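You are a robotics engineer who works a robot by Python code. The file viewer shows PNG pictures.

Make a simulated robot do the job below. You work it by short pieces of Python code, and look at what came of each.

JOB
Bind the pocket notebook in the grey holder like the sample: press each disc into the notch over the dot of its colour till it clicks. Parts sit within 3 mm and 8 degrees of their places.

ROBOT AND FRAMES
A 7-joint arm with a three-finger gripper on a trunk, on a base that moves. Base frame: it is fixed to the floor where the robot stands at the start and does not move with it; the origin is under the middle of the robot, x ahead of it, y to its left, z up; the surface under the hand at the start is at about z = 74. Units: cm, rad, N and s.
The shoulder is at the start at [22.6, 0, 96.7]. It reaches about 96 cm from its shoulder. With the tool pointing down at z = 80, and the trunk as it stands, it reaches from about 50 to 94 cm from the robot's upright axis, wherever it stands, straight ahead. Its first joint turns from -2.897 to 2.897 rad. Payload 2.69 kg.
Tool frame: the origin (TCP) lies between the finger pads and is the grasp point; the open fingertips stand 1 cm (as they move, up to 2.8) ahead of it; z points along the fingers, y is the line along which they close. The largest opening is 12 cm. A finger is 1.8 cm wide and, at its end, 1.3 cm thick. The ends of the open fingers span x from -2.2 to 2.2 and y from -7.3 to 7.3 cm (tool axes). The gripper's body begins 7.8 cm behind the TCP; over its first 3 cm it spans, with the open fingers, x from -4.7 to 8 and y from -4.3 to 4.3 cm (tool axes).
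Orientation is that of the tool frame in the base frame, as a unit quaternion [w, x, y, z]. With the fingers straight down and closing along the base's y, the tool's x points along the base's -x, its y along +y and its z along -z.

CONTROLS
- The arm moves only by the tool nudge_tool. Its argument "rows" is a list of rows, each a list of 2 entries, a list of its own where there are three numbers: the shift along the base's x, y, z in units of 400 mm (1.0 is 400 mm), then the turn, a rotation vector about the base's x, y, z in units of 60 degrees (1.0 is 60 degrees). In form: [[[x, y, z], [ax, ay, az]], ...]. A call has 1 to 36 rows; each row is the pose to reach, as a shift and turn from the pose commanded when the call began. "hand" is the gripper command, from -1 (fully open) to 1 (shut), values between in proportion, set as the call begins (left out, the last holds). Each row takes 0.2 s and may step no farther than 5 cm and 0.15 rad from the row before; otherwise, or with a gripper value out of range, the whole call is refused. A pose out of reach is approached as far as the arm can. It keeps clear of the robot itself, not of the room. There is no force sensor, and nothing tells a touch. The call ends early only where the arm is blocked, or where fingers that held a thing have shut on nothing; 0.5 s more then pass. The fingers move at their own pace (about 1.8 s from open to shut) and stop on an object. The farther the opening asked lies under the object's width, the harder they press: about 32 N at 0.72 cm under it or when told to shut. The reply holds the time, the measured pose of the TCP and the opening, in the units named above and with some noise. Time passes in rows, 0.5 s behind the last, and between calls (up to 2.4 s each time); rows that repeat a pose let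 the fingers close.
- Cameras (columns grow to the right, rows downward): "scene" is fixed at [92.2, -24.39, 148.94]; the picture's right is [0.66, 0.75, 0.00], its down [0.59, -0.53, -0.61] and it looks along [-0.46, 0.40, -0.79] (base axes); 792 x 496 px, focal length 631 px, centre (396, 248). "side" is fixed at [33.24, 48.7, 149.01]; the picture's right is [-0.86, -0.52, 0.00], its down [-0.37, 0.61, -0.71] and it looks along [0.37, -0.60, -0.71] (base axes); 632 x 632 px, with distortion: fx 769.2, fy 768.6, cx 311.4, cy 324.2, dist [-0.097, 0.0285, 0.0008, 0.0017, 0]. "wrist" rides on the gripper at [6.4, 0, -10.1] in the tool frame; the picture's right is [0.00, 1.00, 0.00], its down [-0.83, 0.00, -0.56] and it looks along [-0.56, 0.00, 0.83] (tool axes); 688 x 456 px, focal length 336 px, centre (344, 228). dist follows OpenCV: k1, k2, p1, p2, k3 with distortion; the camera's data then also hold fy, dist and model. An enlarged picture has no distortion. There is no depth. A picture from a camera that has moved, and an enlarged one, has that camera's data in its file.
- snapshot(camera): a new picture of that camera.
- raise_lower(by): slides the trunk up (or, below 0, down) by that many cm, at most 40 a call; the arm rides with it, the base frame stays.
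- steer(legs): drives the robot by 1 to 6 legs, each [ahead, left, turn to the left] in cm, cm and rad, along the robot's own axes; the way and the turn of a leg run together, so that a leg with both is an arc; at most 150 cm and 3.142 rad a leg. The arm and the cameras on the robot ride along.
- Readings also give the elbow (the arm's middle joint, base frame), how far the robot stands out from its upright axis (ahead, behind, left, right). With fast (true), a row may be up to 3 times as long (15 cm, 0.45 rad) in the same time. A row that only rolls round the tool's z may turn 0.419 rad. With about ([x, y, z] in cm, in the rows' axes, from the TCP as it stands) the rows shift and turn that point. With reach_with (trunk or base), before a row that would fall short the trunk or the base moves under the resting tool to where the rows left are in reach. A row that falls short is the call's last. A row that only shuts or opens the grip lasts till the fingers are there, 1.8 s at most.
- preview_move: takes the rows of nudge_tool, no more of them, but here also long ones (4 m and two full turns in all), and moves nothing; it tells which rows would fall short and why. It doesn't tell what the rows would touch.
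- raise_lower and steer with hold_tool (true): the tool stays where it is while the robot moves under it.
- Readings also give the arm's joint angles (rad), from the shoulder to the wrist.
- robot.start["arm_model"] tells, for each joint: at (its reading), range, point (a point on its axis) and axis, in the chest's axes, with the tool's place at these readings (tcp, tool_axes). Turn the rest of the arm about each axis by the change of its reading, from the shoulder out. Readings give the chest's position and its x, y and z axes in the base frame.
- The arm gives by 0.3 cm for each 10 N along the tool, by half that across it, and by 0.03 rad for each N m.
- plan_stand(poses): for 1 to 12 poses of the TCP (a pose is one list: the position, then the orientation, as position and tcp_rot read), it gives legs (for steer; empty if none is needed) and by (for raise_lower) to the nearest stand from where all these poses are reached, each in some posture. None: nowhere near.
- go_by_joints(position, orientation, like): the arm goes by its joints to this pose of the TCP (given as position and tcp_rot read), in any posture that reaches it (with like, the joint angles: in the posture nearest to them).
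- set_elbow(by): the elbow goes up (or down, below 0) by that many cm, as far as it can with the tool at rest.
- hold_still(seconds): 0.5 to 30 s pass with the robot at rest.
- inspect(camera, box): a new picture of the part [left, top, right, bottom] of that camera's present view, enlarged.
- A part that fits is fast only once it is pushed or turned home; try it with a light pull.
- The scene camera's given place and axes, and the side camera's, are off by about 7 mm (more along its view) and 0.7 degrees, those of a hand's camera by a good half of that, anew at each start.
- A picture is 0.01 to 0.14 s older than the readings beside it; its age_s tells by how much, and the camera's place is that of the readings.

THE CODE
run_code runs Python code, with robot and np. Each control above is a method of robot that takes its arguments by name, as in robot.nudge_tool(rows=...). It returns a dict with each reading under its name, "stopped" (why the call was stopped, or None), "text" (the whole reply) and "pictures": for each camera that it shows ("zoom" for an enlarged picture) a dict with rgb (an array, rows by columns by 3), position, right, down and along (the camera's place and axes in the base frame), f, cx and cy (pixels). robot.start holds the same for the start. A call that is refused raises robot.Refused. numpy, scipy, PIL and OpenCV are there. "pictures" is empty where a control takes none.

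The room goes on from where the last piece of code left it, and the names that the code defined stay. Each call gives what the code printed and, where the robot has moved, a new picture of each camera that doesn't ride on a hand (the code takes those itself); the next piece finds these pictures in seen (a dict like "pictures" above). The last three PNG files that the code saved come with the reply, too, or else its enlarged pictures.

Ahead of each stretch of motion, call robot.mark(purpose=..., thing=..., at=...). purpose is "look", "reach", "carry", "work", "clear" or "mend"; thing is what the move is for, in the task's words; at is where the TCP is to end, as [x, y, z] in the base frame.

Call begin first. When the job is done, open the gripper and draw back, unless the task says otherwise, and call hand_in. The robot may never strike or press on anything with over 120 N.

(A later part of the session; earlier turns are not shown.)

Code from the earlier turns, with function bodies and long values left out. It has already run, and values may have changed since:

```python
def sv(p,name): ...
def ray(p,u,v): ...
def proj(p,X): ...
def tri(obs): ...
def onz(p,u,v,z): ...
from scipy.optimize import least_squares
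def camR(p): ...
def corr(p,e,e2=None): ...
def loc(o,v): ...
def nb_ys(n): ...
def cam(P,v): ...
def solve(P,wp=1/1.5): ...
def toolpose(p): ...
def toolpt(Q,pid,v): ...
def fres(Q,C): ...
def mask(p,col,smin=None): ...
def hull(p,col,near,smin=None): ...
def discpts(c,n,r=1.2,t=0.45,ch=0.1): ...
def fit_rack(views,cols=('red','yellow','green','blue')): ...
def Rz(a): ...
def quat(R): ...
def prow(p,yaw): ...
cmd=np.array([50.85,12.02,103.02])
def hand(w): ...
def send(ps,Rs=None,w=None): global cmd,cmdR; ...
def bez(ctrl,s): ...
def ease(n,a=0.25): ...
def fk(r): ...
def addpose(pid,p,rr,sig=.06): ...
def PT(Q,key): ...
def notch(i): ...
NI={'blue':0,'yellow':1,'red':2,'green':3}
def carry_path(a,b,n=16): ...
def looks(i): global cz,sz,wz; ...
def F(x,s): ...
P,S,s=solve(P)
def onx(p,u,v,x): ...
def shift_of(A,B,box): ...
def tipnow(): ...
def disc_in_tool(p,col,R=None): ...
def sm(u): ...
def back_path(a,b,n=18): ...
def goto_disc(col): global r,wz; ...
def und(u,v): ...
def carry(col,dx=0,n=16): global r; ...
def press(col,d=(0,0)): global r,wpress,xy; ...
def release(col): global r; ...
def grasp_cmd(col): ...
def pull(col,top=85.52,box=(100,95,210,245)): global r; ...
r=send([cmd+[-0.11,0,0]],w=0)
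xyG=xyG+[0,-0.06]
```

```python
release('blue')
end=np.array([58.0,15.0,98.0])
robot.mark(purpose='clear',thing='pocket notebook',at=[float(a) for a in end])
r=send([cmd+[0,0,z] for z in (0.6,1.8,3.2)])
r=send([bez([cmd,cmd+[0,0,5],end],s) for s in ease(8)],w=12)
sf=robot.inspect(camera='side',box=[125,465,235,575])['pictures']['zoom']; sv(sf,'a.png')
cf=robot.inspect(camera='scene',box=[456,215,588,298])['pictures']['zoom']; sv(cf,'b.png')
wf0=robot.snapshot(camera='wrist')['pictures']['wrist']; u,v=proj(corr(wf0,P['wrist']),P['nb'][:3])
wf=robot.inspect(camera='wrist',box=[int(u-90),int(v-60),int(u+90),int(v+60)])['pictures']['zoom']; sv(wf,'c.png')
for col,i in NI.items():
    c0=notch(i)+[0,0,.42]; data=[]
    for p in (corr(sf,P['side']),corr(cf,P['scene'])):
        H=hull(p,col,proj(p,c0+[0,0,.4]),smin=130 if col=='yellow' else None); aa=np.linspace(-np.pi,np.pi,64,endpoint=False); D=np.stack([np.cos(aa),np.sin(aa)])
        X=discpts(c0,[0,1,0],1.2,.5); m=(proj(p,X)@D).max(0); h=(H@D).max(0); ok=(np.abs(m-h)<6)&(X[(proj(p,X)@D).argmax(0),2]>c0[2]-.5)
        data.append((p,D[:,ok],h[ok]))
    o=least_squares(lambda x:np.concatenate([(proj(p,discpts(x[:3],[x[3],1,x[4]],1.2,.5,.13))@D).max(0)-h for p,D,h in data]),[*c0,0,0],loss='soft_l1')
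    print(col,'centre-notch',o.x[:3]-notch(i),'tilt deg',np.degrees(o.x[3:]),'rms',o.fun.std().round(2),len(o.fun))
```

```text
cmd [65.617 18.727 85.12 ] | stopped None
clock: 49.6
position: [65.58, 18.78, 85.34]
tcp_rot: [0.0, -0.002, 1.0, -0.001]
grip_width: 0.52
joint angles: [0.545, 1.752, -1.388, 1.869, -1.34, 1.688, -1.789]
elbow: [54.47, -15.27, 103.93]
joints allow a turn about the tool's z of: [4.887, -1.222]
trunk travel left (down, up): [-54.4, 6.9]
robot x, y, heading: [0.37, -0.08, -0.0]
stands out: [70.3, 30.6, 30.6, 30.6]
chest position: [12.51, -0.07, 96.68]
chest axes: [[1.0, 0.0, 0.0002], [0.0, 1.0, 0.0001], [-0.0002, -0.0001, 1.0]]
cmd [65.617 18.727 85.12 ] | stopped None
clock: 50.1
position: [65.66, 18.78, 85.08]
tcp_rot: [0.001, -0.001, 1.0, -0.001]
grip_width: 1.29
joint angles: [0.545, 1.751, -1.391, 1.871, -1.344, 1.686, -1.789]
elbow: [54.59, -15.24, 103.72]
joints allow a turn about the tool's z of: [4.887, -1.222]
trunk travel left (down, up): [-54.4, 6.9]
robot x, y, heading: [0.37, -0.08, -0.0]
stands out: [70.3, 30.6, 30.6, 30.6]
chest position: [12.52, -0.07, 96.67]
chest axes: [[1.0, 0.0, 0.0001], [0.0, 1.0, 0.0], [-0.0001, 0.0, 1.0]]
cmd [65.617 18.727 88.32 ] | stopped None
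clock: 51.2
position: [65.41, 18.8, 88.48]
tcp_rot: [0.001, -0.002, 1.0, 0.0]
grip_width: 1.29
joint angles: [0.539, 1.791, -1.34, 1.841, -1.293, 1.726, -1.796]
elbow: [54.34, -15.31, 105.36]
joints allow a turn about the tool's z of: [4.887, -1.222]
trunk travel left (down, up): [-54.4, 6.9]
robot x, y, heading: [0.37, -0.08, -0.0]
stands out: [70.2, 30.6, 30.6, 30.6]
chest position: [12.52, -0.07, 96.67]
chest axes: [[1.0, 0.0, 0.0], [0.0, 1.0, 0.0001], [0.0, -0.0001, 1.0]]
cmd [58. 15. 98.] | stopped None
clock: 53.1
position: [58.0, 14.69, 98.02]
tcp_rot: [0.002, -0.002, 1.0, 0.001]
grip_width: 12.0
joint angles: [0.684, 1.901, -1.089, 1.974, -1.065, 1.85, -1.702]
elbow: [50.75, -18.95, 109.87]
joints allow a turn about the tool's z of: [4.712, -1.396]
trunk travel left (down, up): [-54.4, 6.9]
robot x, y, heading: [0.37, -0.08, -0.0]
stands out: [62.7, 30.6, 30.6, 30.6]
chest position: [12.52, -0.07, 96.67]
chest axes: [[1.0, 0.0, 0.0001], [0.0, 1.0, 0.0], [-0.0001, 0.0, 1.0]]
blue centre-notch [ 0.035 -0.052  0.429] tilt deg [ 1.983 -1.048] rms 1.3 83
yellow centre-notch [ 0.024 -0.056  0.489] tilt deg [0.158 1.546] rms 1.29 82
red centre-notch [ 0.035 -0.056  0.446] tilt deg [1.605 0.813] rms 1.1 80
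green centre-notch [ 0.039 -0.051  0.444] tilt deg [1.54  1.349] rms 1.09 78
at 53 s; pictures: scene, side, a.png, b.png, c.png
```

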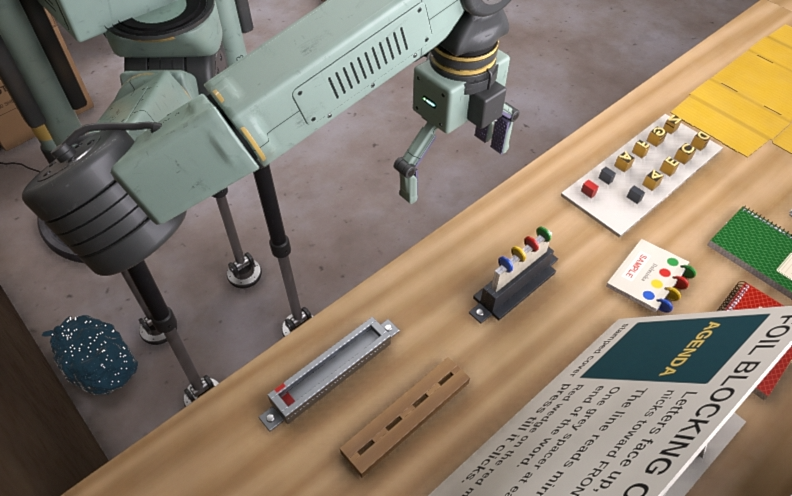

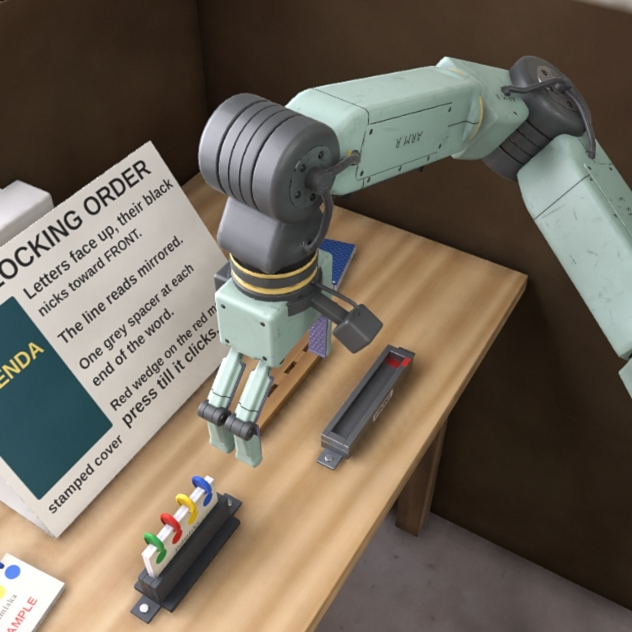

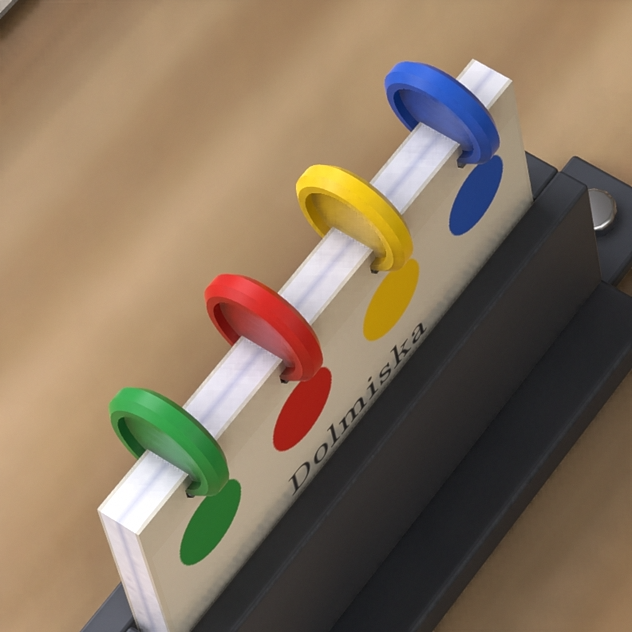

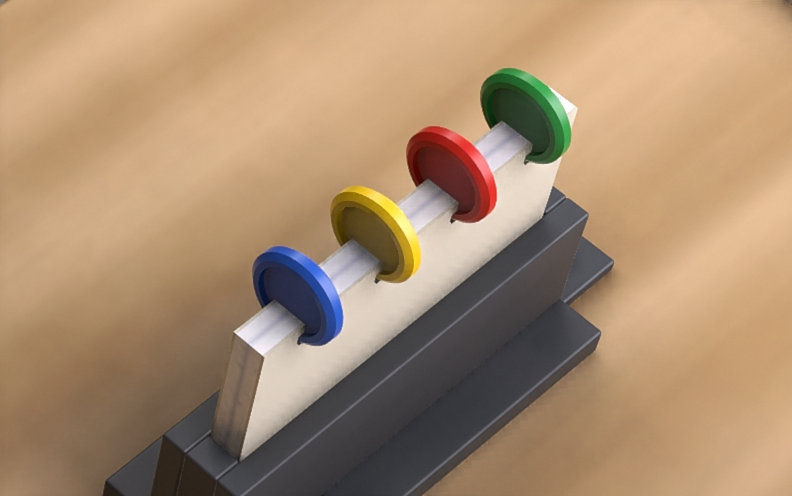

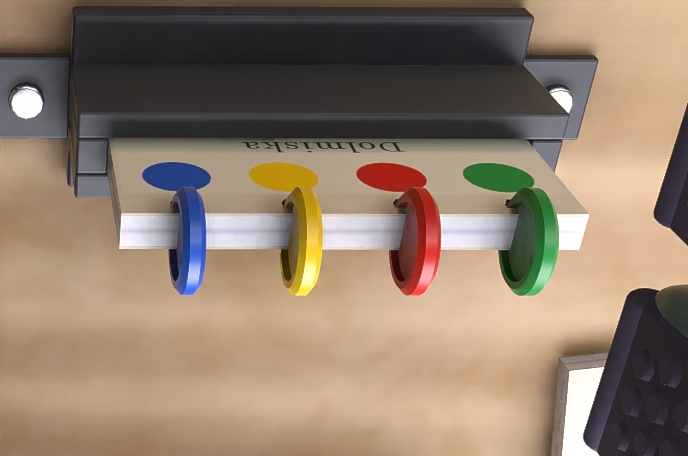

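Request:
hand_in()

```text
Handed in.
```

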